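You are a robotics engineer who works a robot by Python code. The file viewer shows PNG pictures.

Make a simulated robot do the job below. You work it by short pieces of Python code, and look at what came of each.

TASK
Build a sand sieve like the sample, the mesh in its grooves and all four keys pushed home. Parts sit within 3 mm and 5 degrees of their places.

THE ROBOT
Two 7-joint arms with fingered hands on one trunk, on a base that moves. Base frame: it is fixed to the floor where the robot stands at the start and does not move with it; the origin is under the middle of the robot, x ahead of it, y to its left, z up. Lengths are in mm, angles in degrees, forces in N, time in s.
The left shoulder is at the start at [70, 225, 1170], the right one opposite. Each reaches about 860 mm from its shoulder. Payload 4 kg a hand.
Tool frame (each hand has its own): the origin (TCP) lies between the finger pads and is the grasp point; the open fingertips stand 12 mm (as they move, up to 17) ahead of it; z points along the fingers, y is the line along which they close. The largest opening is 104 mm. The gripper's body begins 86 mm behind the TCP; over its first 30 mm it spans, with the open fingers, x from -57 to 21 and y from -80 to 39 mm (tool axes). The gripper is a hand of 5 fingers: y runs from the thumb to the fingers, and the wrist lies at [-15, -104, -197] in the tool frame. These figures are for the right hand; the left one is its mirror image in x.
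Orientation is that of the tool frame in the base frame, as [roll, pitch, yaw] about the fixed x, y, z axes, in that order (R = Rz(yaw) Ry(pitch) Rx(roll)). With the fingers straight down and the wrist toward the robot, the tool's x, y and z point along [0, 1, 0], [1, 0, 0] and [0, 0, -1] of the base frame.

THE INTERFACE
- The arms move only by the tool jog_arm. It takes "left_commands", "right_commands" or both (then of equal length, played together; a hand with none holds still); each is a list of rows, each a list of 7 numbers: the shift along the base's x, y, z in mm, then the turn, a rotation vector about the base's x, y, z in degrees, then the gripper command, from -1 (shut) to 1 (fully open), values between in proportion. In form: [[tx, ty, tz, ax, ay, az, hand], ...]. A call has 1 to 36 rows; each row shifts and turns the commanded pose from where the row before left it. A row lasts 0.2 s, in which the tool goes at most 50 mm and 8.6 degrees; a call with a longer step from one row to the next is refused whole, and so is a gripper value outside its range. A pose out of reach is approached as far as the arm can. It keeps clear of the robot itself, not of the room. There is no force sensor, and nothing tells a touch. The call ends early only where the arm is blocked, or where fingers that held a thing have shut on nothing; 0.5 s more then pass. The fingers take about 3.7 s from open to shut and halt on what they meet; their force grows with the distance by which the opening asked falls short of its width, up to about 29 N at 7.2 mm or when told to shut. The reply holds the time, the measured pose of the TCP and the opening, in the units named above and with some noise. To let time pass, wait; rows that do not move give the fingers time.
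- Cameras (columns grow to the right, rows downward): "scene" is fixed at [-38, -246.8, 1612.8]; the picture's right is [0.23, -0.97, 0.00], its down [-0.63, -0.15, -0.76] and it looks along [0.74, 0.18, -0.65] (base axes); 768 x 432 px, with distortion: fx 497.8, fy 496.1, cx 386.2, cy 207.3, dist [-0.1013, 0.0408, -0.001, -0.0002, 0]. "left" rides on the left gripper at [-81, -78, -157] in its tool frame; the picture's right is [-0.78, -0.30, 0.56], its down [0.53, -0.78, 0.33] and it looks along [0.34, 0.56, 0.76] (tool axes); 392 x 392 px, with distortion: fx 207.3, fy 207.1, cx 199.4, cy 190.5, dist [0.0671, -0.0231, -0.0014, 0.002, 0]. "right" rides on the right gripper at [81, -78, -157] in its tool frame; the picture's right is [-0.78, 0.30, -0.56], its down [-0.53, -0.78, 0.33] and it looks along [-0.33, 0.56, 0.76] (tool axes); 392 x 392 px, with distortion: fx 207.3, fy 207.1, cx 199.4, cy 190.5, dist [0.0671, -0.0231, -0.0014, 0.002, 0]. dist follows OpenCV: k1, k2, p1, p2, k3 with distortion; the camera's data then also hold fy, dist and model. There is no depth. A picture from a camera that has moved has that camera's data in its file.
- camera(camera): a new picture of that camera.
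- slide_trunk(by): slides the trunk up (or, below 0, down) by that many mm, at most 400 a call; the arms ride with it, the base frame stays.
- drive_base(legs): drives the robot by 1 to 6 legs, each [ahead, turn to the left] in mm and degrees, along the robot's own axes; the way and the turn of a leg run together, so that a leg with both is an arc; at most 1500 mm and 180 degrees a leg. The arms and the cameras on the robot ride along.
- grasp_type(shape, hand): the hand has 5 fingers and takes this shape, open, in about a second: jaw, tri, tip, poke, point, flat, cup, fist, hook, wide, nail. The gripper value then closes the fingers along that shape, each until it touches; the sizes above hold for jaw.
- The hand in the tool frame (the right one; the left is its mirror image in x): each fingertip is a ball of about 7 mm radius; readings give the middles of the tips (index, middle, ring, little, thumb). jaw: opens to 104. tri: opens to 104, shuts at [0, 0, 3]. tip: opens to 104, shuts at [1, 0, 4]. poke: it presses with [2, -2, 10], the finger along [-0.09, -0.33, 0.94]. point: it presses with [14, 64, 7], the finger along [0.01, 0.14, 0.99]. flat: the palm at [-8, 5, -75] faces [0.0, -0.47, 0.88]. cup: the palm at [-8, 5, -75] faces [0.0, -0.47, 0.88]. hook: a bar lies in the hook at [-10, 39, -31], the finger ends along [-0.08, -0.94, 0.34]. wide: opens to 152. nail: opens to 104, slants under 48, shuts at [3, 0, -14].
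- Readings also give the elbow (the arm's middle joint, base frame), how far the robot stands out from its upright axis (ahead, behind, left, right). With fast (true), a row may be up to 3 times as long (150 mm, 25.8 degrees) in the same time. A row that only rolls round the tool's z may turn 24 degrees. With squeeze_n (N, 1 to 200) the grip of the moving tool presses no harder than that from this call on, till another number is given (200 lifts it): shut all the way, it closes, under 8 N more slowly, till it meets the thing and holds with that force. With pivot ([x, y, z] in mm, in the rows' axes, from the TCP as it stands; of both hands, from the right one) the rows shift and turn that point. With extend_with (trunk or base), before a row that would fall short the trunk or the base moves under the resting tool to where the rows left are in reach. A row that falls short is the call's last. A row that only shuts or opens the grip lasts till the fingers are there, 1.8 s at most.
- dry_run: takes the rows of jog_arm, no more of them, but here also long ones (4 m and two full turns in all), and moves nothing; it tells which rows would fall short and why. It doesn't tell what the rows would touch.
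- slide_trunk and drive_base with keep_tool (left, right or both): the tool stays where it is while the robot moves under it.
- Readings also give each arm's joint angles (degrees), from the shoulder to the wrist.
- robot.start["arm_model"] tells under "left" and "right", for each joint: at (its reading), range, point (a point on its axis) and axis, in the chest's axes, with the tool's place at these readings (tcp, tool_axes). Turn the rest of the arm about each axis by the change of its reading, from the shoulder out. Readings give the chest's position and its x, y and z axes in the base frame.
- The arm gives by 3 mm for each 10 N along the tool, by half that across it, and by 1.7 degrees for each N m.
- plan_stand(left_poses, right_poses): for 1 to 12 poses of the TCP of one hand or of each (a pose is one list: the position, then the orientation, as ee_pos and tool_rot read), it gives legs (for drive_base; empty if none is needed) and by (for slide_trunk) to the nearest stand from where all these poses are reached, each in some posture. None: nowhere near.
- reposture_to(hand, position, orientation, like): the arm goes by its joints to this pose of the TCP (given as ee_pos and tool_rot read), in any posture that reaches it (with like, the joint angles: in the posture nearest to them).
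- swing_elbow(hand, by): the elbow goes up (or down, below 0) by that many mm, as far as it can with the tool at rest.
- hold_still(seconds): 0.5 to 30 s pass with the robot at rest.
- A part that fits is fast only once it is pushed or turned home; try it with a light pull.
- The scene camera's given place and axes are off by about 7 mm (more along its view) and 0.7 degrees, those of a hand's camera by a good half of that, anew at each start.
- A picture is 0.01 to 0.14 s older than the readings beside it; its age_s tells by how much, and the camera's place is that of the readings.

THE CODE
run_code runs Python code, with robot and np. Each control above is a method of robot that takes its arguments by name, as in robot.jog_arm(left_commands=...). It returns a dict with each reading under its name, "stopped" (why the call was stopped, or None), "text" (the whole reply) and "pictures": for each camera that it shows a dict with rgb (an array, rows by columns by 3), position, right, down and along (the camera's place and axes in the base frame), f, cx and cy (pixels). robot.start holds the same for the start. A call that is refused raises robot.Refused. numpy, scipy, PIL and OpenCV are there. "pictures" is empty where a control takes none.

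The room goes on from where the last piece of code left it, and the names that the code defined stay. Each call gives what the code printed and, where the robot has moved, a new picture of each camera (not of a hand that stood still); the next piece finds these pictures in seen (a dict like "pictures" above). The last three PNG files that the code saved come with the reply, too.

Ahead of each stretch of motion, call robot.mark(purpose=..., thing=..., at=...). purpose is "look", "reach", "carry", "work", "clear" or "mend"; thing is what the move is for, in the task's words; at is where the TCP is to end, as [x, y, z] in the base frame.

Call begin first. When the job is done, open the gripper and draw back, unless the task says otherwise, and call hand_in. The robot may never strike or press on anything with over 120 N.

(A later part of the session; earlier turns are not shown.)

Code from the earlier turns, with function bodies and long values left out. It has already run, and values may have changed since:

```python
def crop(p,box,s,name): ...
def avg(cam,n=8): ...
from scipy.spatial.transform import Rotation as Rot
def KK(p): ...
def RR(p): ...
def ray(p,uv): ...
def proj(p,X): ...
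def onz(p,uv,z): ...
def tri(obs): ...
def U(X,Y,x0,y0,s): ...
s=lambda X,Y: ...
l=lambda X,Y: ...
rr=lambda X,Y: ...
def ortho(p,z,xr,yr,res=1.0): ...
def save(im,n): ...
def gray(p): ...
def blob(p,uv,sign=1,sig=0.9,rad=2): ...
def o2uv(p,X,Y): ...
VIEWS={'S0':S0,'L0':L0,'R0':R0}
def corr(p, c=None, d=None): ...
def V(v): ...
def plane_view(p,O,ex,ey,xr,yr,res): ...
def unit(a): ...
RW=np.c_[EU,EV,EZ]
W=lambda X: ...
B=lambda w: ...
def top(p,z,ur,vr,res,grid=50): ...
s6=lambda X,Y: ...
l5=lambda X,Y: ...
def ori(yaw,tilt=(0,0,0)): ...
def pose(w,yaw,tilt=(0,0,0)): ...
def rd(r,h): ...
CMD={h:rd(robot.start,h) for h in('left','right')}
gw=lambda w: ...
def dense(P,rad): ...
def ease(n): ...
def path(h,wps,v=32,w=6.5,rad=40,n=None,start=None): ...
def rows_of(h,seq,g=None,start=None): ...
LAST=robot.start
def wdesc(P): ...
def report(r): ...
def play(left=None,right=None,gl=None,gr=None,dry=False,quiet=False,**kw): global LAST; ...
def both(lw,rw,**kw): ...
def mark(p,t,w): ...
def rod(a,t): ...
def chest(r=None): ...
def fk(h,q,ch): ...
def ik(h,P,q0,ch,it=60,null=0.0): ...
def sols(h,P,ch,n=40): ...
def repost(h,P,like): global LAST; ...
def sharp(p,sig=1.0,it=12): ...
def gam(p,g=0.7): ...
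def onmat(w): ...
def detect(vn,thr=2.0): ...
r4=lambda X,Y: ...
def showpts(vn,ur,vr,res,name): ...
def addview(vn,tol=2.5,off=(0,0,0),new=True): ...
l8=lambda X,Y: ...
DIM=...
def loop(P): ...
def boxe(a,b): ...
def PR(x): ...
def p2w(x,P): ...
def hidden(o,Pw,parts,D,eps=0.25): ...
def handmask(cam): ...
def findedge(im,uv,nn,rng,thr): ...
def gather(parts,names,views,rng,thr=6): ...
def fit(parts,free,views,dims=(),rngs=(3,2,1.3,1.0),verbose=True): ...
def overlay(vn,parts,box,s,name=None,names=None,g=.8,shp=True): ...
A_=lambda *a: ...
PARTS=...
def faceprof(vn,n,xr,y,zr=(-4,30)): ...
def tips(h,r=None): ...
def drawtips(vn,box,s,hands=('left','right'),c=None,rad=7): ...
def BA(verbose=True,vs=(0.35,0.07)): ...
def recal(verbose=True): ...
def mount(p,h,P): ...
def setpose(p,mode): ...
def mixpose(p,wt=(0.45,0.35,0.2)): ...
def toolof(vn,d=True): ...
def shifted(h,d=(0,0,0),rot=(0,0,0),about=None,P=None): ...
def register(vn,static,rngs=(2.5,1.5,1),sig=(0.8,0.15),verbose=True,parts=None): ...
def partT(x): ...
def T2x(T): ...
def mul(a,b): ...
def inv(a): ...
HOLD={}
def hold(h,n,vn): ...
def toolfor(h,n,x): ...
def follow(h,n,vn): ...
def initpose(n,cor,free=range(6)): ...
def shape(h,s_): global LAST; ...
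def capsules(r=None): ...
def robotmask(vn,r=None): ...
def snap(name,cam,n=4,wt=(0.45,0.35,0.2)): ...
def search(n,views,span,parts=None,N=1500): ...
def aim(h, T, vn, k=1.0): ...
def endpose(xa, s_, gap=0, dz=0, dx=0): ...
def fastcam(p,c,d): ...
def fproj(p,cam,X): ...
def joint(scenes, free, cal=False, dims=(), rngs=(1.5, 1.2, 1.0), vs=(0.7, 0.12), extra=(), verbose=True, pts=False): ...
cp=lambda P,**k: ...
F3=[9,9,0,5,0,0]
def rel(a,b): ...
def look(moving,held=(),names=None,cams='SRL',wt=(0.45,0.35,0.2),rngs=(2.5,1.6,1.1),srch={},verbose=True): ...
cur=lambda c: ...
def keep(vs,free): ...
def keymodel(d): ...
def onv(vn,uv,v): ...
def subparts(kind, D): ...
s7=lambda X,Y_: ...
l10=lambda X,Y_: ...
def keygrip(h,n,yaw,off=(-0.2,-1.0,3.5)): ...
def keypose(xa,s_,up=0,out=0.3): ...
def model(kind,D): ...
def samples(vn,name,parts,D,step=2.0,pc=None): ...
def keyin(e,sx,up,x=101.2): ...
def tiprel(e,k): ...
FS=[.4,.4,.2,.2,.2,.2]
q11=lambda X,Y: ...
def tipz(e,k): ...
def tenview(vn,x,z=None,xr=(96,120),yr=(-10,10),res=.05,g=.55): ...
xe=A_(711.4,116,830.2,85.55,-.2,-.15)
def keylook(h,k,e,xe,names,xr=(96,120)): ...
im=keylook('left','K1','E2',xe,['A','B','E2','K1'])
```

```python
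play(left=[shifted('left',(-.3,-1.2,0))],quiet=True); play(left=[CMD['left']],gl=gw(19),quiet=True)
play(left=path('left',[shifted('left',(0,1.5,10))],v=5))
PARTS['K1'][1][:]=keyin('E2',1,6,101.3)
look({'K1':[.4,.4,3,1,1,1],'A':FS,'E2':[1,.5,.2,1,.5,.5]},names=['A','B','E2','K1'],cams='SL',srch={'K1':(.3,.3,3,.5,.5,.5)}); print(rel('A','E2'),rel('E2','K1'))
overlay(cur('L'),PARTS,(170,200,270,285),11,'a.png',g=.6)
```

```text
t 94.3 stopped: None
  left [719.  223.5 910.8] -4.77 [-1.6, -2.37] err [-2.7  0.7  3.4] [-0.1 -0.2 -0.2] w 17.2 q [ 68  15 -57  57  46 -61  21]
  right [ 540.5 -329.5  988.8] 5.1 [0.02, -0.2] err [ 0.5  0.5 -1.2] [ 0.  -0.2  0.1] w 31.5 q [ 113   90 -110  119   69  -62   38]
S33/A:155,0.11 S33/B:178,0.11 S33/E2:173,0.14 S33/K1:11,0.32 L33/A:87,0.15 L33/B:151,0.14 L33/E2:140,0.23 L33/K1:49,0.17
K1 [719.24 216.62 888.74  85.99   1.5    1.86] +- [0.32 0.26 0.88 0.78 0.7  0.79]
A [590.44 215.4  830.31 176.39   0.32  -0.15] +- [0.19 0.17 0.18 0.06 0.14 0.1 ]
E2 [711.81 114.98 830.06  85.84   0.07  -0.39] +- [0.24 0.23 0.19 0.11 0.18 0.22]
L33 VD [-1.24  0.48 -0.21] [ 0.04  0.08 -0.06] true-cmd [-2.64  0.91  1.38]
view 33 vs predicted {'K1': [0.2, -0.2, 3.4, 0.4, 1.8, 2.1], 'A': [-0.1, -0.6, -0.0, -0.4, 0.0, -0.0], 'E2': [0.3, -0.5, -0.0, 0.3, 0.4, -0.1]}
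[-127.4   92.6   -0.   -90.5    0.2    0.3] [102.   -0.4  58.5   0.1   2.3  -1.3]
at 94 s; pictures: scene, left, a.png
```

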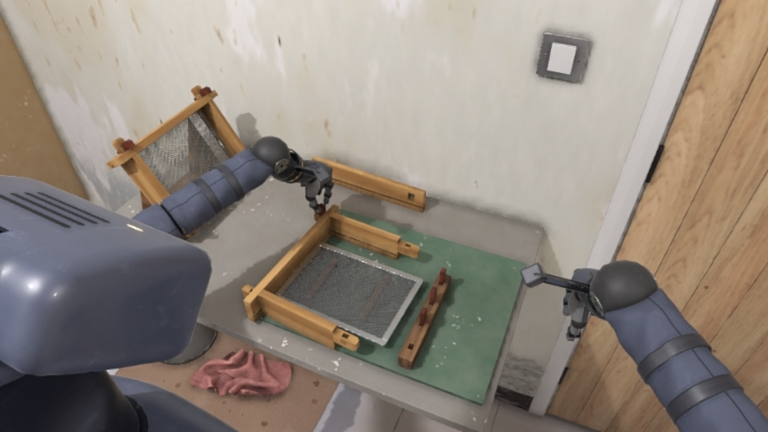

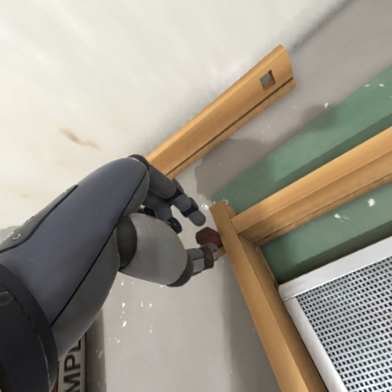

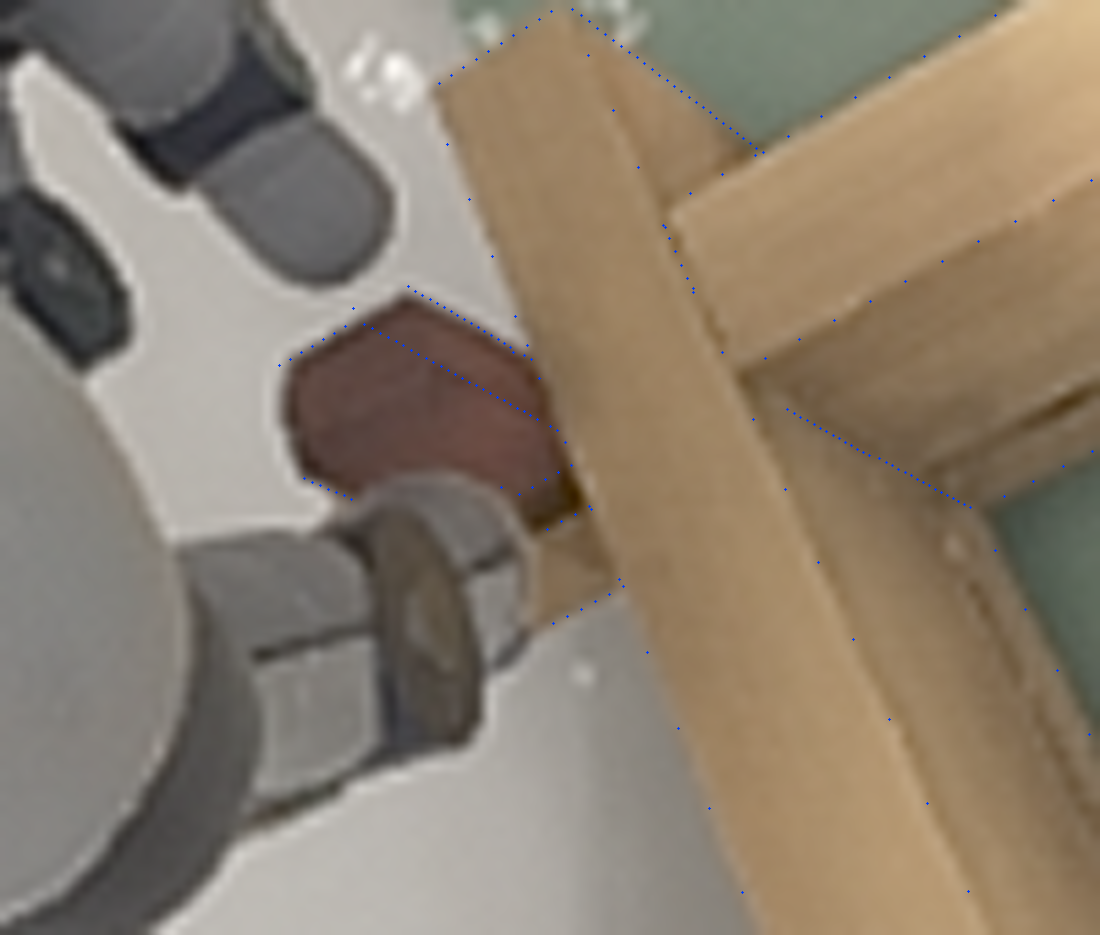

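```python
P=shifted('left',(.6,.3,4.5)); play(left=[P,P],gl=-1,squeeze_n=25,quiet=True)
look({'K1':[.4,.4,1,1,1,1]},names=['A','B','E2','K1'],cams='SL',verbose=False); hold('left','K1',cur('L')); print(rel('E2','K1'),W(toolof(cur('L'))[0]),LAST['left_fingertips'])
a=overlay(cur('L'),PARTS,(180,205,260,280),8,g=.6,names=[])
play(left=path('left',[shifted('left',(-.6,0,-15))],v=3))
look({'K1':[.7,.7,1.5,2,2,2],'A':[.5,.5,.2,.3,1,.2],'E2':[1,.5,.5,1,1,1]},[('left','K1')],names=['A','B','E2','K1'],cams='SL',wt=(0,.6,.4)); print(rel('A','E2'),rel('E2','K1'),W(toolof(cur('L'))[0]),LAST['left_fingertips'])
save(np.hstack([a,overlay(cur('L'),PARTS,(180,205,260,280),8,g=.6)]),'a.png')
```

```text
view 34 vs predicted {'K1': [-0.2, 0.2, 0.0, -0.5, -1.8, -1.3]}
[102.2  -0.2  58.5  -0.3   0.9   0.4] [719.9 223.5 914.2] [[-1.1, 10.0, 5.0], [8.1, -4.3, -47.5], [24.6, -7.2, -56.0], [36.0, -7.4, -61.6], [0.4, -9.3, 3.9]]
t 97.3 stopped: None
  left [719.9 221.3 915.2] -4.76 [-1.61, -3.68] err [-1.8 -1.9 18.3] [-0.1 -1.5 -0.2] w 2.4 q [ 68  15 -56  57  45 -61  21]
  right [ 537.2 -331.4  991.5] 5.2 [0.04, -0.4] err [-2.8 -1.4  1.5] [ 0.  -0.4  0.2] w 31.5 q [ 113   90 -110  119   69  -62   38]
S35/A:155,0.12 S35/B:175,0.11 S35/E2:173,0.32 S35/K1:14,0.27 L35/A:86,0.11 L35/B:148,0.14 L35/E2:147,0.16 L35/K1:36,0.14
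K1 [719.12 215.53 889.35  86.69  -0.82  -1.19] +- [0.55 0.43 1.46 1.29 1.41 1.68]
A [590.86 215.39 830.39 176.39  -0.58  -0.08] +- [0.2  0.2  0.19 0.06 0.2  0.11]
E2 [711.88 114.64 830.85  85.14  -1.82  -0.15] +- [0.26 0.2  0.36 0.09 0.14 0.21]
L35 VD [-0.36  0.78  0.66] [0.07 0.1  0.03] true-cmd [-2.1  -1.04 18.87]
view 35 vs predicted {'K1': [-0.9, 1.1, -0.3, 1.2, -0.5, -0.3], 'A': [0.4, -0.0, 0.1, -0.0, -0.9, 0.1], 'E2': [0.1, -0.3, 0.8, -0.7, -1.9, 0.2]}
[-127.1   92.9   -0.7  -91.2    1.2    0.2] [99.2  1.  61.7  1.5 -0.9 -1.1] [719.7 222.1 915.7] [[-1.7, 4.7, 2.5], [8.6, -3.5, -57.8], [25.3, -5.1, -65.3], [37.3, -4.6, -70.0], [3.7, -2.9, 0.8]]
at 97 s; pictures: scene, right, left, a.png
```

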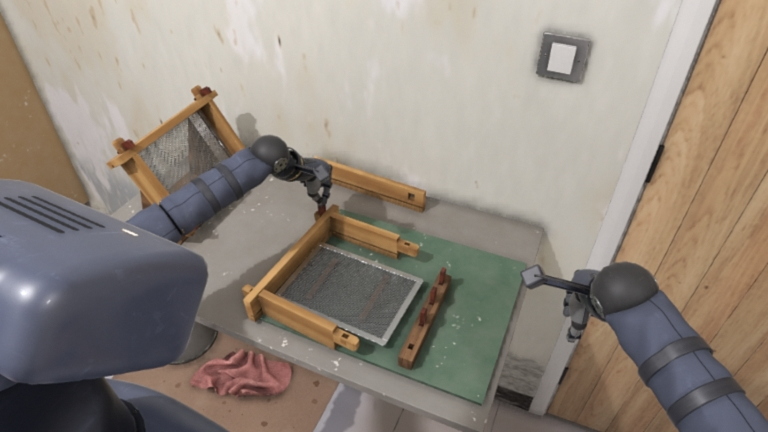

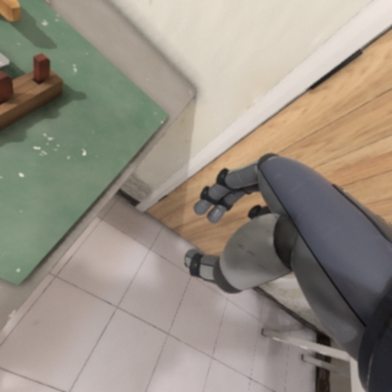

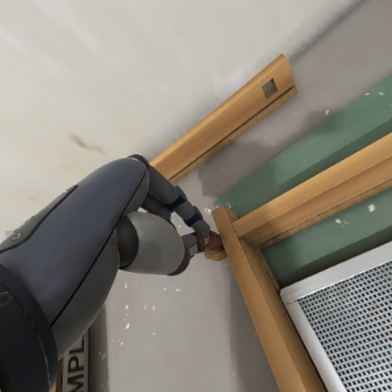

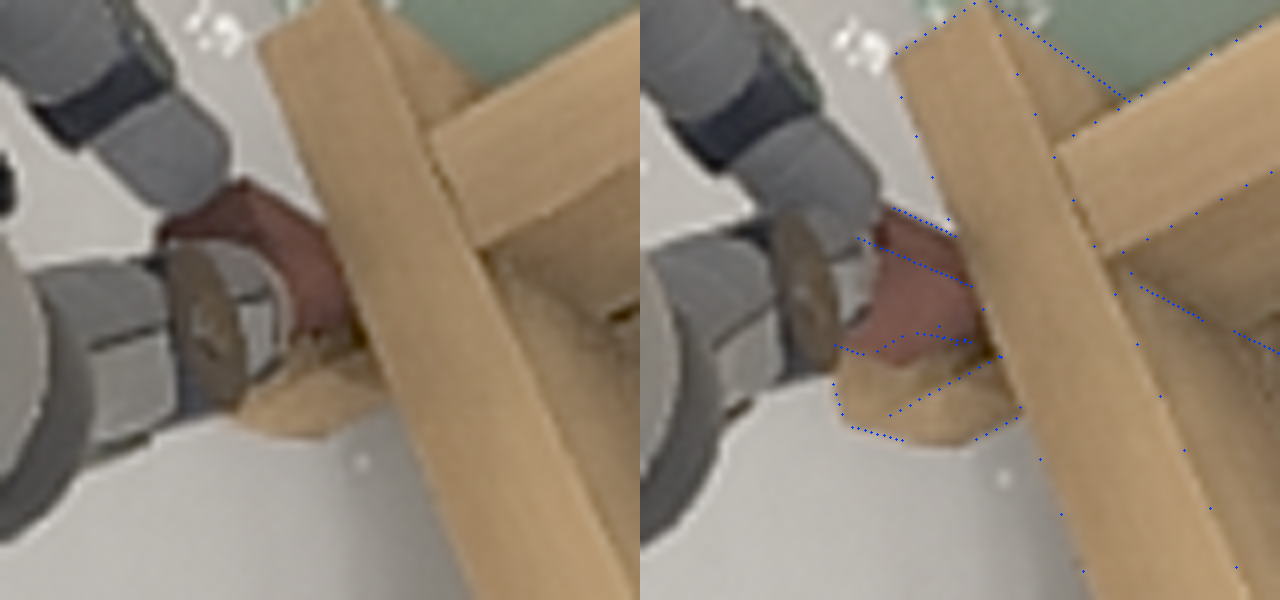

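```python
c=W(CMD['left'][0]); print(c)
play(left=path('left',[shifted('left',(0,0,19))],v=7),quiet=True); play(left=[CMD['left']],gl=gw(19),quiet=True)
PARTS['K1'][1][:]=(719.3,216,879.7,86,0,0); PARTS['E2'][1][:]=(711.8,115,830.1,85.84,0,0)
look({'K1':[.4,.4,2,1,1,1],'A':[.5,.5,.2,.3,1,.2],'E2':[1,.5,.2,1,.5,.5]},names=['A','B','E2','K1'],cams='SL'); print(rel('A','E2'),rel('E2','K1'))
overlay(cur('L'),PARTS,(170,200,270,285),11,'a.png',g=.6)
```

```text
[721.8 223.2 896.9]
S36/A:156,0.09 S36/B:174,0.13 S36/E2:171,0.14 S36/K1:16,0.34 L36/A:88,0.13 L36/B:150,0.16 L36/E2:145,0.31 L36/K1:56,0.18
K1 [719.41 216.09 878.29  85.86   0.05   0.56] +- [0.34 0.29 0.58 0.82 0.72 0.73]
A [590.82 215.41 830.42 176.48   0.2   -0.1 ] +- [0.2  0.2  0.19 0.06 0.2  0.1 ]
E2 [711.87 115.   830.08  85.65   0.07  -0.46] +- [0.25 0.22 0.19 0.12 0.19 0.23]
L36 VD [-0.94  0.49  0.34] [ 0.04 -0.   -0.07] true-cmd [-3.02  0.51  1.53]
view 36 vs predicted {'K1': [0.1, 0.1, -1.4, -0.1, 0.0, 0.6], 'A': [-0.0, 0.0, 0.0, 0.1, 0.8, -0.0], 'E2': [0.1, -0.0, -0.0, -0.2, 0.1, -0.5]}
[-127.    92.8   -0.2  -90.8    0.1    0.4] [101.5  -0.2  48.    0.2   1.    0.1]
at 100 s; pictures: scene, right, left, a.png
```

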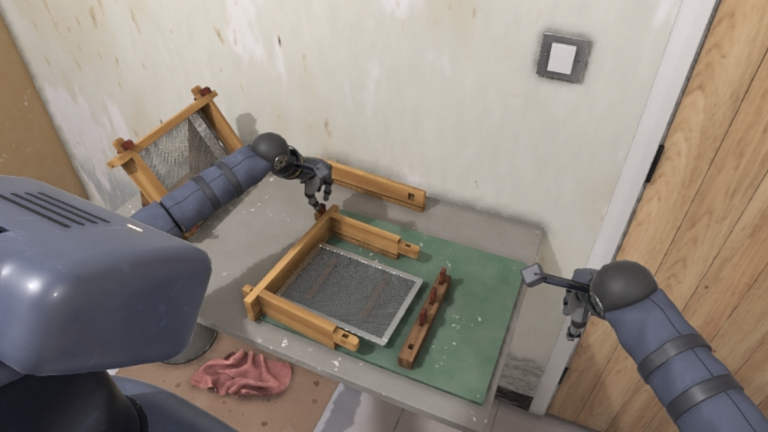

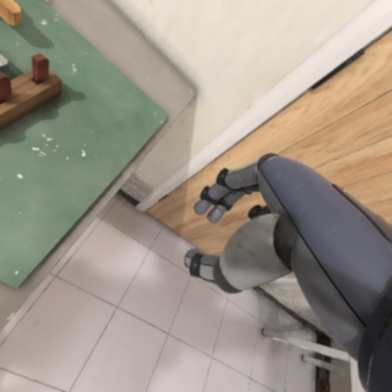

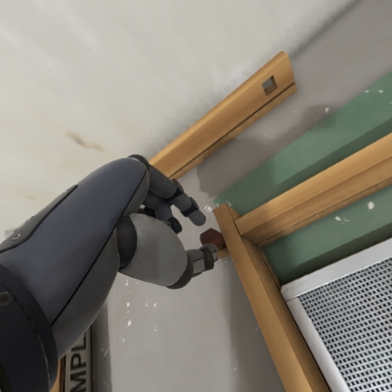

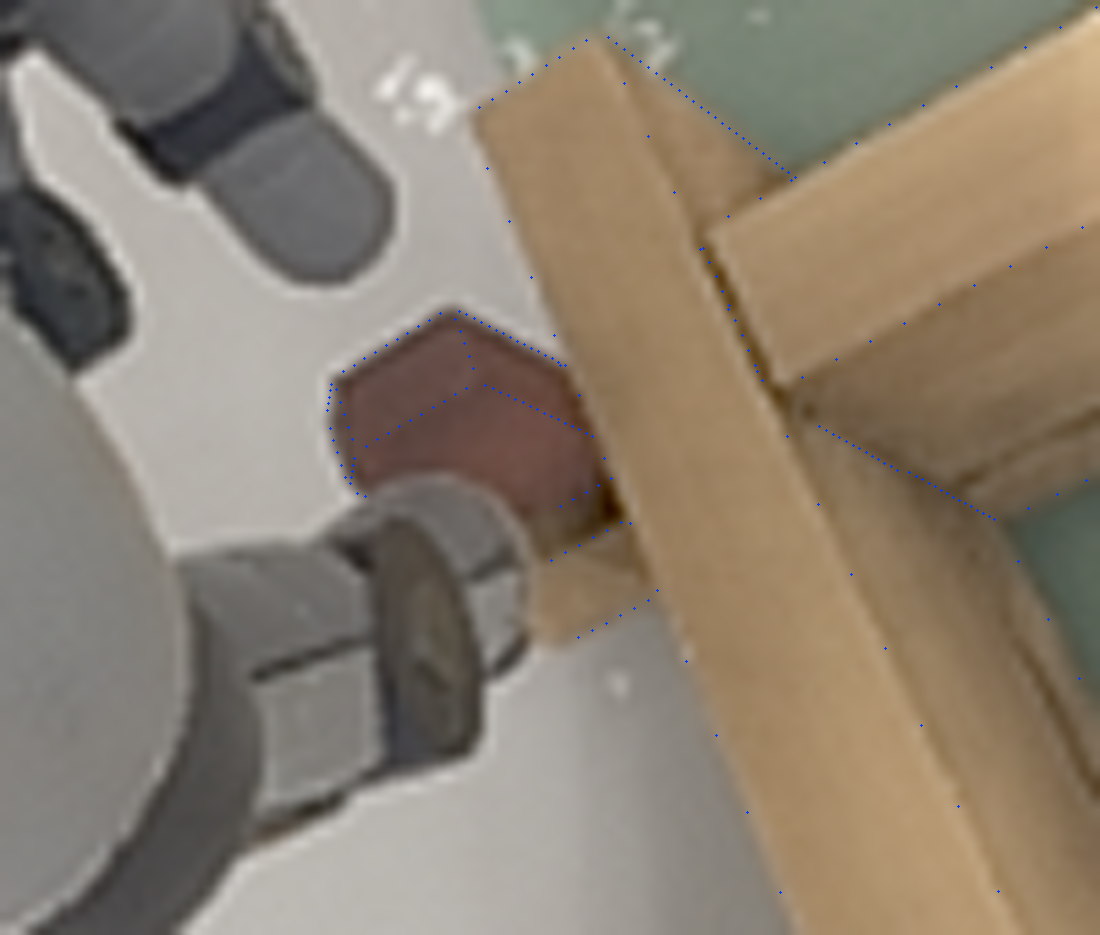

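```python
t=W(toolof(cur('L'))[0]); G=p2w(PARTS['K1'][1],(7.8,0,20)); print(t,G)
play(left=path('left',[shifted('left',G+[-.3,0,3.2]-t)],v=6),quiet=True); play(left=[CMD['left']],gl=-1,squeeze_n=14,quiet=True)
play(left=path('left',[shifted('left',(.5,0,6))],v=2.5))
P0_={n:PARTS[n][1].copy() for n in PARTS}
for n,dz in(('K1',4),('E2',2),('A',2)): PARTS[n][1][2]+=dz
PARTS['A'][1][5]=-.8; PARTS['E2'][1][4]=1.2
look({'K1':[.7,.7,2,1,1,1],'A':[.5,.5,2,.3,1,1],'E2':[1,.5,2,1,2,1]},names=['A','B','E2','K1'],cams='SL',wt=(0,.6,.4),rngs=(3,2,1.3,1)); print(rel('A','E2'),rel('E2','K1'),W(toolof(cur('L'))[0]),LAST['left_fingertips'])
overlay(cur('L'),PARTS,(170,170,392,392),5,'a.png',g=.7); save(np.hstack([overlay(v,PARTS,(300,185,430,275),5,names=[]) for v in('S36',cur('S'))]),'b.png')
```

```text
[718.8 223.7 917.4] [720.2 223.9 898.3]
t 103.8 stopped: None
  left [721.4 225.  908.7] -4.67 [-1.51, -2.49] err [-2.   1.6  2.7] [-0.  -0.3 -0.1] w 2.0 q [ 68  15 -56  56  45 -61  20]
  right [ 540.3 -329.8  989.5] 5.1 [-0.08, -0.21] err [ 0.3  0.2 -0.5] [-0.1 -0.2  0.1] w 31.5 q [ 113   90 -110  119   69  -62   38]
S37/A:158,0.13 S37/B:177,0.11 S37/E2:178,0.15 S37/K1:23,0.26 L37/A:88,0.09 L37/B:150,0.16 L37/E2:147,0.25 L37/K1:73,0.25
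K1 [719.67 216.45 884.16  85.29  -0.73   1.12] +- [0.52 0.39 0.72 0.86 0.68 0.73]
A [590.82 215.58 830.57 176.55   0.13  -0.12] +- [0.33 0.24 0.52 0.07 0.19 0.11]
E2 [711.5  114.47 830.4   85.52  -0.06  -0.46] +- [0.33 0.21 0.49 0.1  0.17 0.24]
L37 VD [-0.81  0.08 -1.13] [-0.02  0.09 -0.09] true-cmd [-3.02  0.92  1.26]
view 37 vs predicted {'K1': [0.3, 0.4, 1.9, -0.6, -0.8, 0.6], 'A': [0.0, 0.2, -1.8, 0.1, -0.1, 0.7], 'E2': [-0.4, -0.5, -1.7, -0.1, -1.3, -0.0]}
[-126.5   93.7   -0.2  -91.     0.2    0.4] [102.3  -0.6  53.8  -0.2   1.5   0.8] [720.4 224.3 907.2] [[-0.8, 8.3, 3.9], [7.6, -2.8, -58.2], [25.9, -3.6, -64.4], [36.4, -4.8, -69.9], [-0.1, -8.9, 3.3]]
at 104 s; pictures: scene, left, a.png, b.png
```

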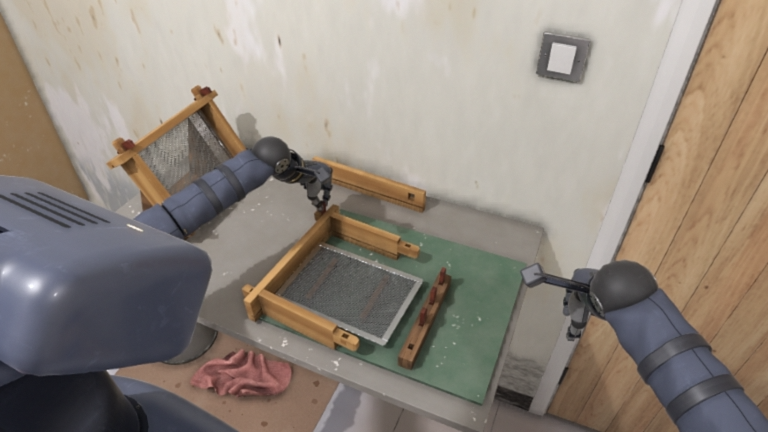

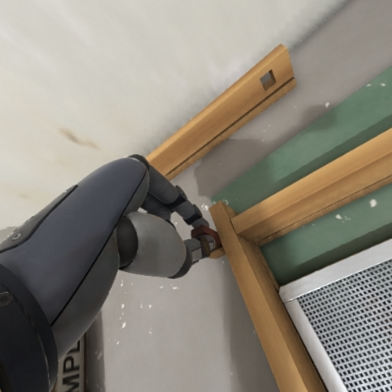

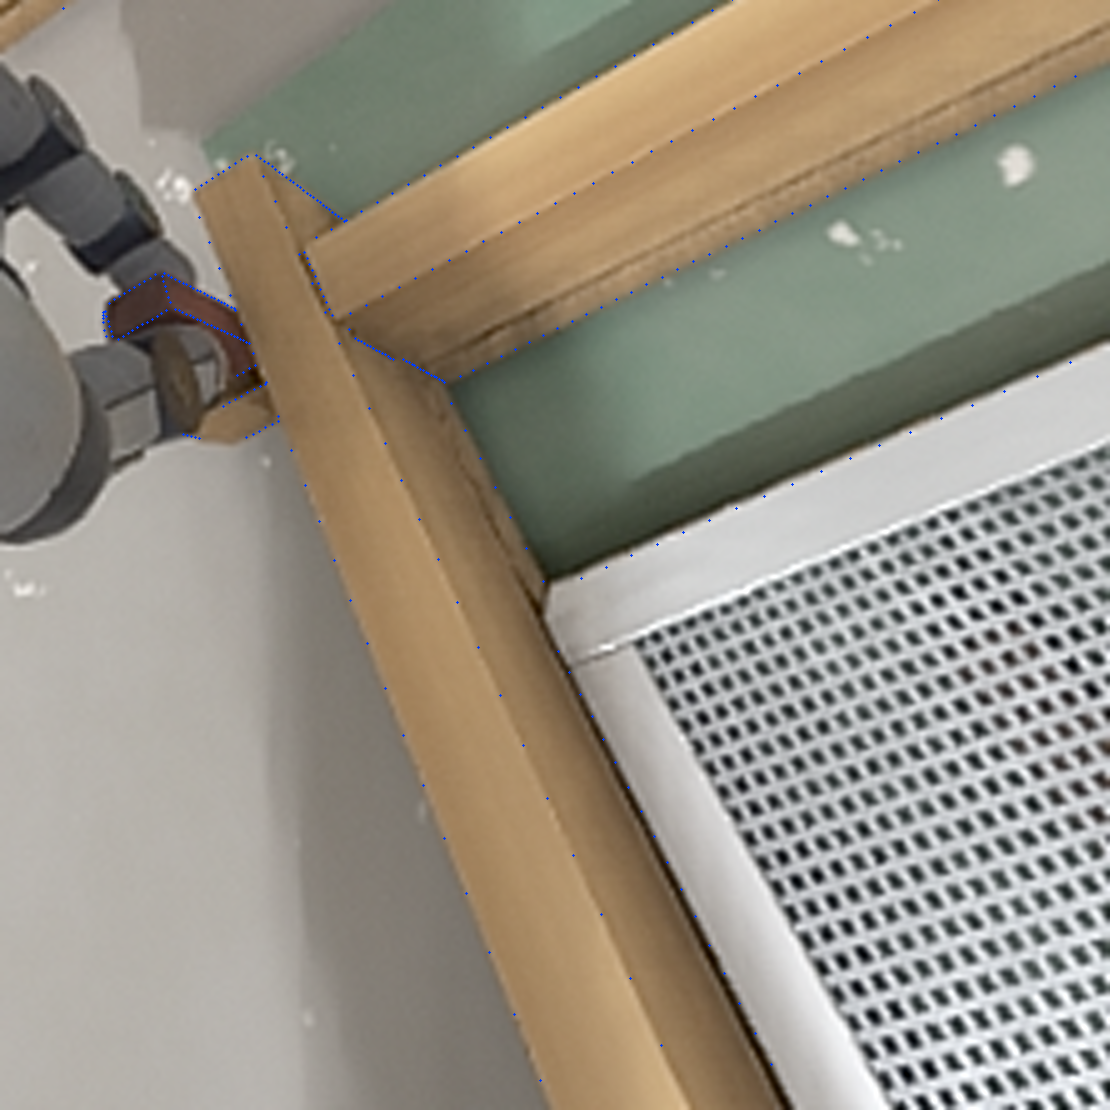

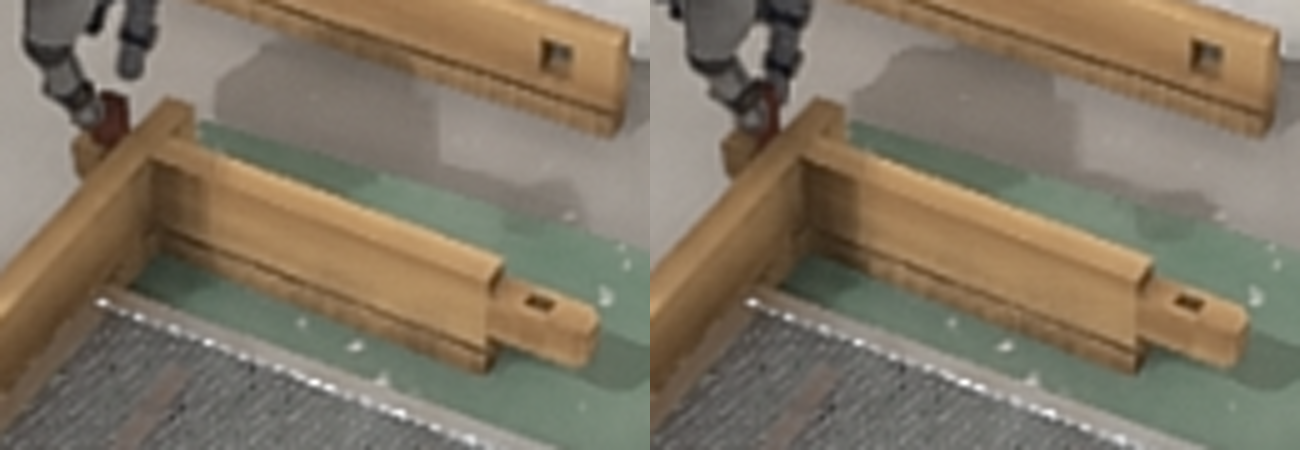

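```python
hold('left','K1',cur('L'))
mark('work','first key',W(CMD['left'][0])-[0,0,6])
play(left=path('left',[shifted('left',(0,-.7,26))],v=7),quiet=True)
look({'K1':[.5,.5,.3,1,1,1],'A':FS,'E2':[1,.5,.2,1,.5,.5]},[('left','K1')],names=['A','B','E2','K1'],cams='SL',verbose=False); print(rel('A','E2'),rel('E2','K1'),tiprel('E2','K1')[0])
a=overlay(cur('L'),PARTS,(180,205,260,280),8,g=.6)
play(left=path('left',[shifted('left',(-.8,0,-2)),shifted('left',(-.8,0,-29))],v=4,rad=1))
look({'K1':[.5,.5,.5,1,1,1],'A':FS,'E2':[1,.5,.2,1,.5,.5]},[('left','K1')],names=['A','B','E2','K1'],cams='SL',wt=(0,.6,.4)); print(rel('A','E2'),rel('E2','K1'))
save(np.hstack([a,overlay(cur('L'),PARTS,(180,205,260,280),8,g=.6)]),'a.png')
```

```text
view 38 vs predicted {'K1': [-1.5, 1.0, -0.2, 0.1, 1.2, 0.4], 'A': [0.1, -0.2, -0.0, -0.1, 0.0, -0.0], 'E2': [0.3, 0.2, -0.0, -0.0, 0.0, 0.0]}
[-126.9   93.1   -0.2  -91.     0.2    0.3] [101.6  -1.5  80.1  -0.    2.   -0.4] [101.8  -0.3  48.1]
t 107.4 stopped: None
  left [720.1 223.7 904.8] -4.67 [-1.51, -2.49] err [-2.5  1.1  1.8] [-0.  -0.3 -0.1] w 2.0 q [ 68  15 -56  56  45 -61  20]
  right [ 540.3 -329.7  989.5] 5.1 [-0.08, -0.21] err [ 0.3  0.3 -0.5] [-0.1 -0.2  0.1] w 31.5 q [ 113   90 -110  119   69  -62   38]
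S39/A:158,0.10 S39/B:183,0.12 S39/E2:177,0.14 S39/K1:20,0.36 L39/A:87,0.13 L39/B:151,0.15 L39/E2:138,0.33 L39/K1:59,0.27
K1 [719.27 215.81 881.72  85.1   -1.26   1.55] +- [0.35 0.28 0.41 0.85 0.66 0.68]
A [590.74 215.3  830.52 176.51   0.33  -0.09] +- [0.18 0.18 0.18 0.06 0.15 0.1 ]
E2 [711.49 114.55 830.36  85.44  -0.18  -0.48] +- [0.27 0.2  0.19 0.1  0.16 0.25]
L39 VD [-0.    0.24  0.8 ] [ 0.01 -0.02 -0.05] true-cmd [-2.76  0.78  2.3 ]
view 39 vs predicted {'K1': [0.2, 0.4, 0.4, -0.3, -0.6, 0.5], 'A': [-0.1, -0.1, -0.0, 0.0, 0.2, 0.0], 'E2': [-0.3, -0.1, -0.0, -0.1, -0.1, -0.0]}
[-126.7   93.2    0.2  -91.1    0.5    0.4] [101.4  -0.2  51.6  -0.3   1.9   1.2]
at 107 s; pictures: scene, a.png
```

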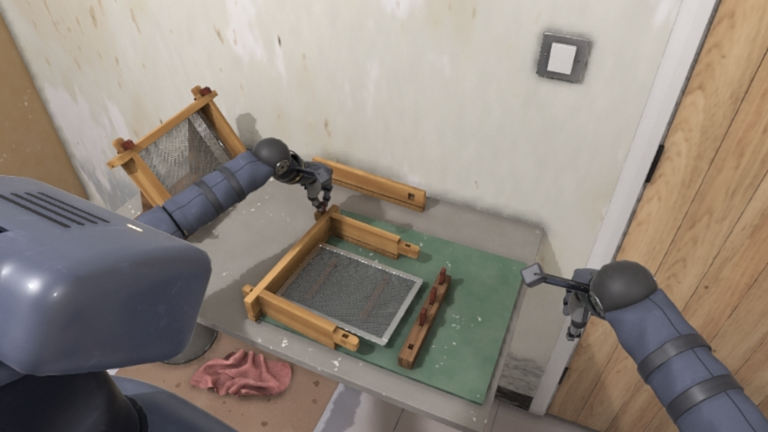

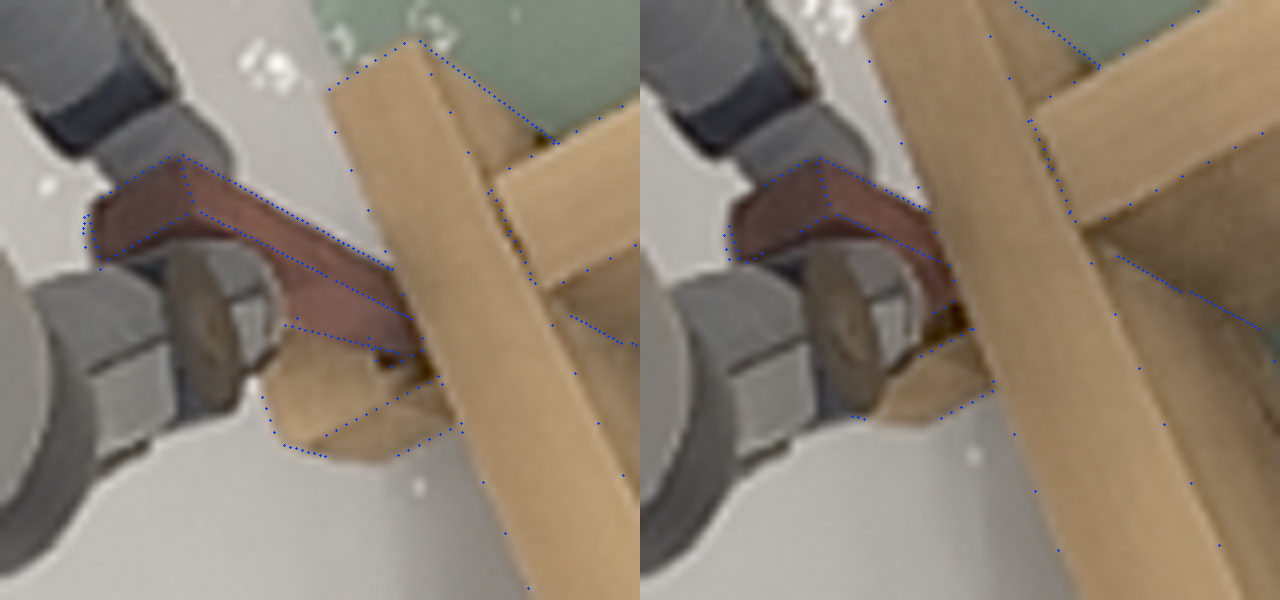

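```python
play(left=path('left',[shifted('left',(0,0,-8))],v=2.5),quiet=True)
look({'K1':[.5,.5,.5,1,1,1],'A':FS,'E2':[1,.5,.2,1,.5,.5]},[('left','K1')],names=['A','B','E2','K1'],cams='SL',wt=(0,.6,.4),verbose=False); print(rel('A','E2'),rel('E2','K1'),W(toolof(cur('L'))[0]),W(toolof(cur('L'))[0]-CMD['left'][0]))
a=overlay(cur('L'),PARTS,(180,205,260,280),8,g=.6,names=[])
play(left=path('left',[shifted('left',(.6,0,9))],v=3),quiet=True)
look({'K1':[.5,.5,.5,1,1,1],'A':[.5,.5,2,.3,1,1],'E2':[1,.5,2,1,2,1]},[('left','K1')],names=['A','B','E2','K1'],cams='SL',wt=(0,.6,.4)); print(rel('A','E2'),rel('E2','K1'),W(toolof(cur('L'))[0]))
save(np.hstack([a,overlay(cur('L'),PARTS,(180,205,260,280),8,g=.6)]),'a.png')
```

```text
view 40 vs predicted {'K1': [-0.1, 0.8, 0.3, -0.3, -0.7, 0.4], 'A': [0.0, -0.1, 0.0, -0.1, 0.1, 0.0], 'E2': [0.3, -0.1, -0.0, -0.1, -0.0, 0.1]}
[-127.    93.     0.4  -91.     0.6    0.3] [101.   -0.8  47.8  -0.3   1.5   1.4] [720.7 222.8 901. ] [-1.9  0.1  6. ]
S41/A:156,0.11 S41/B:179,0.12 S41/E2:173,0.15 S41/K1:14,0.44 L41/A:87,0.13 L41/B:152,0.13 L41/E2:138,0.26 L41/K1:67,0.23
K1 [719.6  214.41 882.88  85.    -1.38   1.46] +- [0.36 0.3  0.4  0.85 0.68 0.71]
A [590.75 215.24 830.78 176.41   0.69  -0.16] +- [0.34 0.26 0.52 0.07 0.21 0.11]
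E2 [711.96 114.25 829.95  85.33  -0.25  -0.23] +- [0.33 0.23 0.5  0.11 0.17 0.23]
L41 VD [ 0.22  0.87 -0.9 ] [ 0.11  0.02 -0.04] true-cmd [-2.37  0.1   1.13]
view 41 vs predicted {'K1': [-0.3, 0.6, 0.1, -0.4, -0.6, 0.4], 'A': [-0.0, 0.0, 0.3, -0.0, 0.3, -0.1], 'E2': [0.2, -0.2, -0.4, -0.1, -0.0, 0.1]}
[-127.3   93.2    0.1  -91.1    0.9    0.1] [100.2   0.3  53.3  -0.3   1.6   1.3] [720.8 222.7 905.1]
at 110 s; pictures: scene, a.png
```

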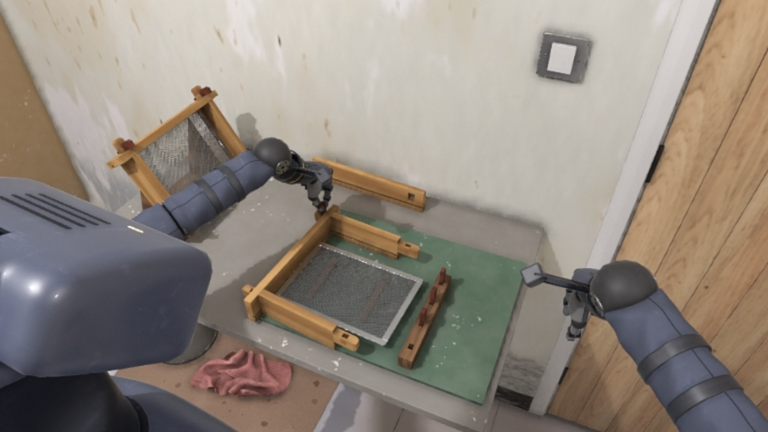

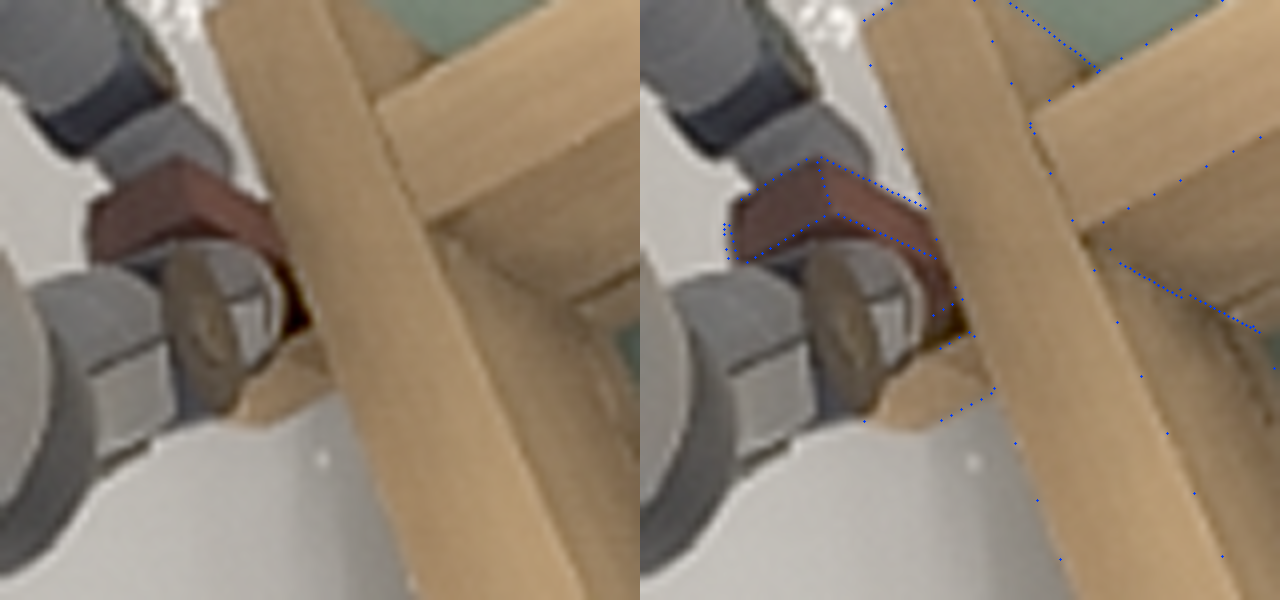

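```python
play(left=path('left',[shifted('left',(-.6,0,-6))],v=3),quiet=True)
mark('clear','first key',W(CMD['left'][0])+[0,0,50])
play(left=[CMD['left']],gl=gw(22),quiet=True)
G=p2w(PARTS['K2'][1],(7.8,0,21)); mark('reach','second key',G+[0,0,3])
play(left=path('left',[shifted('left',(0,0,52)),pose((G[0],G[1],945),-90),pose((G[0],G[1],913),-90)],rad=20))
PARTS['K1'][1][:]=keyin('E2',1,-1.5,101.2)
look({'A':FS,'E1':F3,'E2':FS,'M':F3},verbose=False); print(rel('A','E2'),rel('A','E1'),W(toolof(cur('L'))[0]-CMD['left'][0]))
def keygrip(h,n,yaw,off=(-0.4,-0.2,3.5)):
    R=ori(yaw); return (B(p2w(PARTS[n][1],(7.8,0,21)))-R.apply(off),R)
TL=aim('left',keygrip('left','K2',-90),cur('L'),1)
play(left=path('left',[TL],v=10),gl=gw(19),quiet=True); play(left=[TL],gl=-1,squeeze_n=14); print(LAST['left_fingertips'])
look({'K2':[.4,.4,.2,2,1,1]},names=['K2','K4','E1','M','B'],cams='SL'); hold('left','K2',cur('L')); print(T2x((lambda T:(B(T[0]),Rot.from_matrix(RW)*T[1]))(inv(HOLD['left','K2'])))[:3])
overlay(cur('L'),PARTS,(180,205,260,280),12,'a.png')
for t in(15,-15): print(ik('left',pose((463,238,935),-4,(0,t,0)),LAST['left_joint angles'],chest(),it=100,null=.3)[:2])
```

```text
t 116.6 stopped: None
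  left [541.5 -84.2 914.8] -90.1 [0.1, -0.0] err [-2.6  1.   1.8] [ 0.1 -0.  -0.1] w 22.2 q [ 73  -3 -73  62  90 -69 -42]
  right [ 540.3 -330.7  989.4] 5.1 [-0.08, -0.21] err [ 0.3 -0.7 -0.6] [-0.1 -0.2  0.1] w 31.5 q [ 113   90 -110  119   70  -63   38]
view 42 vs predicted {'A': [0.1, 0.1, 0.0, -0.0, -0.0, 0.1], 'E1': [0.3, -0.0, 0.0, -0.2, 0.0, 0.0], 'E2': [-0.2, 0.1, -0.0, -0.1, 0.0, -0.0], 'M': [0.3, 0.0, 0.0, -0.2, 0.0, 0.0]}
[-127.1   93.2    0.1  -91.1    0.9    0.2] [130.1  93.6   0.1  88.2   1.    0. ] [-1.7  2.4  2. ]
t 119.1 stopped: None
  left [544.4 -86.4 888.9] -90.1 [0.0, -0.0] err [-1.9  1.3  1.6] [ 0.1 -0.  -0.2] w 0.7 q [ 75  -4 -80  59  97 -63 -45]
  right [ 540.3 -330.7  989.4] 5.1 [-0.08, -0.21] err [ 0.3 -0.7 -0.6] [-0.1 -0.2  0.1] w 31.5 q [ 113   90 -110  119   70  -62   38]
[[-0.9, 7.3, 4.4], [9.5, -3.5, -52.8], [24.8, -7.7, -60.2], [35.6, -7.6, -66.4], [-0.4, -9.8, 3.1]]
S43/K2:48,0.40 S43/E1:216,0.19 S43/M:89,0.17 S43/B:191,0.13 L43/K2:95,0.18 L43/K4:70,0.20 L43/M:73,0.09
K2 [535.99 -85.67 864.93  -3.29   1.2    3.05] +- [0.22 0.21 0.18 1.08 0.51 0.62]
L43 VD [-0.43  0.26  0.44] [ 0.13 -0.05 -0.05] true-cmd [-1.36  0.97  1.28]
view 43 vs predicted {'K2': [0.2, -0.4, 0.0, -3.0, 1.6, 1.8]}
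[ 7.6 -0.2 24.1]
(array([ 83.7,  48.1, -85.6, 113.4,  69.2, -77. ,  53.3]), np.float64(0.01696271185449241))
(array([ 56.8,  56.5, -68.6, 133.1,  26.5, -70.9,  63.3]), np.float64(0.00022126170289385143))
at 119 s; pictures: scene, left, a.png
```

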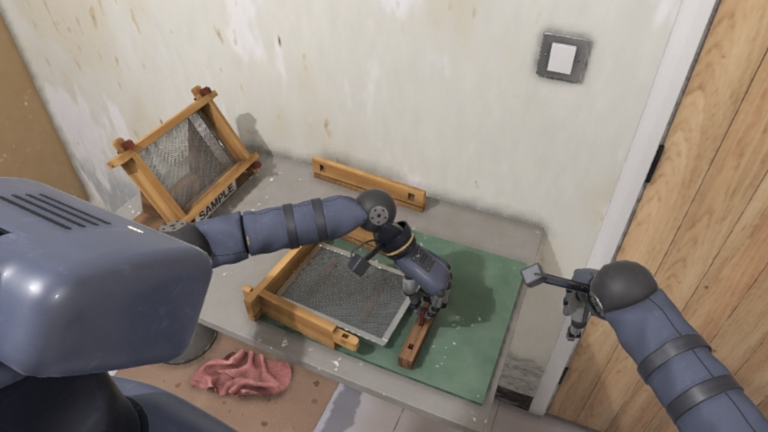

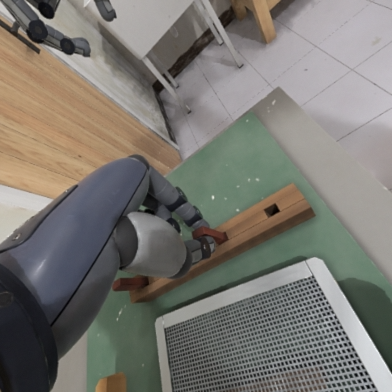

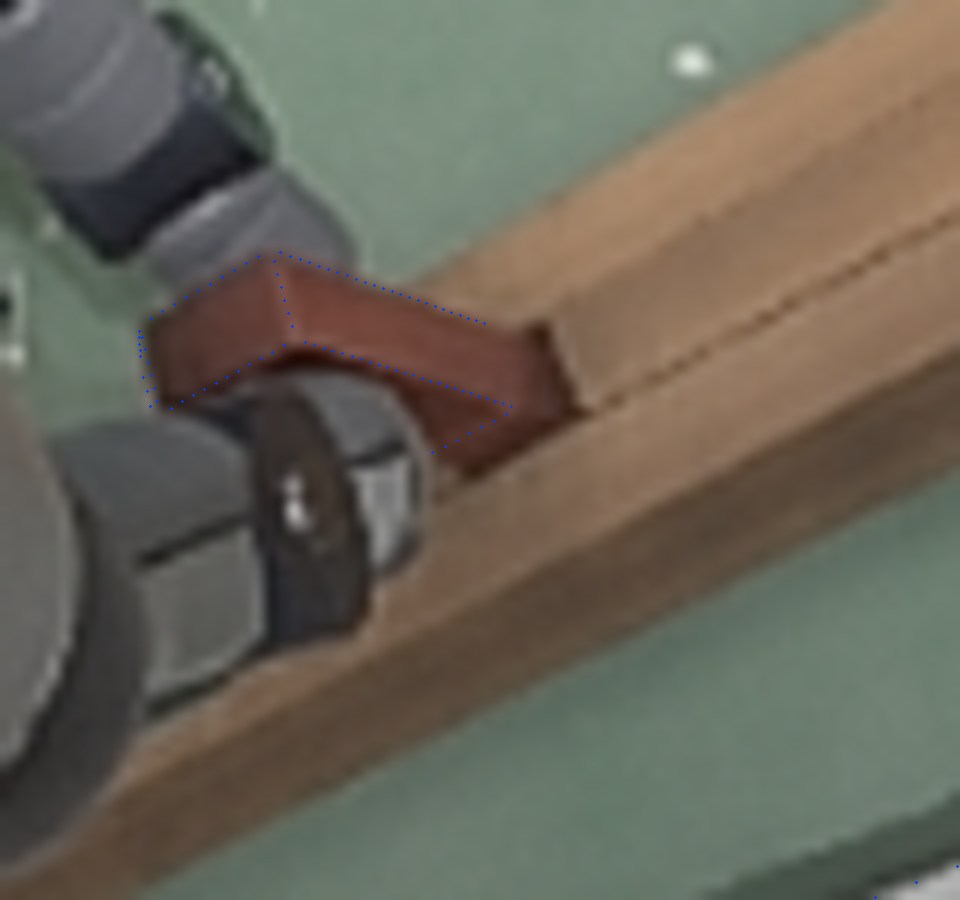

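```python
def keytip(e,sx,x,y,hgt,lean):
    # tip's back-middle at (sx*x,y,T1+hgt) in the end's frame; top leans toward +y of the end by lean degrees
    R=Rot.from_euler('x',-lean,degrees=True)*Rot.from_euler('z',0 if sx>0 else 180,degrees=True)
    return T2x(mul(partT(PARTS[e][1]),(A_(sx*x,y,DIM['T1']+hgt)+R.apply([0,0,DIM['SL']]),R)))
PARTS['K2']=('keyh',PARTS['K2'][1]); PARTS['E1'][1][2]=830.1
TL=toolfor('left','K2',keytip('E1',-1,104,-3,15,15)); print(wdesc(TL))
mark('carry','second key',W(toolfor('left','K2',keyin('E1',-1,0))[0]))
play(left=path('left',[shifted('left',(1.5,0,75)),shifted('left',(0,0,18),P=TL),TL],v=24,rad=20)); print(LAST['left_fingertips'])
look({'K2':[.4,.4,.2,2,2,2],'A':FS,'E1':[.5,.5,.2,.3,.2,.3]},[('left','K2')],cams='SL'); print(rel('A','E1'),rel('E1','K2'),tiprel('E1','K2'))
overlay(cur('L'),PARTS,(180,200,280,290),11,'a.png',g=.7); overlay(cur('S'),PARTS,(220,250,290,330),10,'b.png',g=.7)
```

```text
(array([477.2, 240.8, 948.4]), np.float64(-2.63), [4.16, 13.65])
t 123.8 stopped: None
  left [476.6 240.6 949.2] -2.57 [4.16, 13.81] err [-0.6 -0.2  0.8] [0.  0.2 0.1] w 1.4 q [ 91  45 -92 112  70 -78  56]
  right [ 540.4 -330.7  989.2] 5.1 [-0.08, -0.21] err [ 0.4 -0.7 -0.8] [-0.1 -0.2  0.1] w 31.5 q [ 113   90 -110  119   70  -62   38]
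[[-1.3, 7.6, 4.5], [9.3, -2.0, -58.4], [24.4, -3.8, -66.1], [36.6, -5.2, -70.4], [0.4, -9.5, 2.4]]
S44/A:154,0.10 S44/B:219,0.11 S44/E1:217,0.19 S44/E2:169,0.17 S44/M:149,0.14 S44/K1:35,0.28 S44/K2:62,0.22 S44/K3:59,0.16 S44/K4:53,0.10 L44/A:162,0.14 L44/B:123,0.13 L44/E1:153,0.15 L44/E2:138,0.15 L44/M:116,0.22 L44/K1:49,0.27 L44/K2:148,0.15
K2 [468.51 234.31 925.8   86.01   0.79  19.17] +- [0.15 0.15 0.19 0.86 0.34 0.33]
A [590.79 215.59 830.73 176.47   0.61  -0.12] +- [0.13 0.16 0.16 0.05 0.16 0.09]
E1 [454.97 130.51 830.17 -95.25   0.02  -0.14] +- [0.14 0.16 0.17 0.05 0.11 0.14]
L44 VD [-0.4   0.4   0.41] [0.09 0.16 0.06] true-cmd [-1.33  0.61  0.96]
view 44 vs predicted {'K2': [-1.2, 0.7, 0.0, 1.4, -0.3, 4.2], 'A': [-0.0, 0.2, -0.1, 0.1, -0.0, -0.0], 'E1': [-0.1, 0.4, 0.1, 0.2, 0.3, -0.1]}
[130.3  93.3   0.6  88.3   0.6   0.1] [-104.7    4.2   95.6 -178.7  -19.3   -1. ] [[-104.1   -6.4   65.4]
 [-104.7    4.2   95.6]
 [-113.2   14.1  124.4]]
at 124 s; pictures: scene, left, a.png, b.png
```

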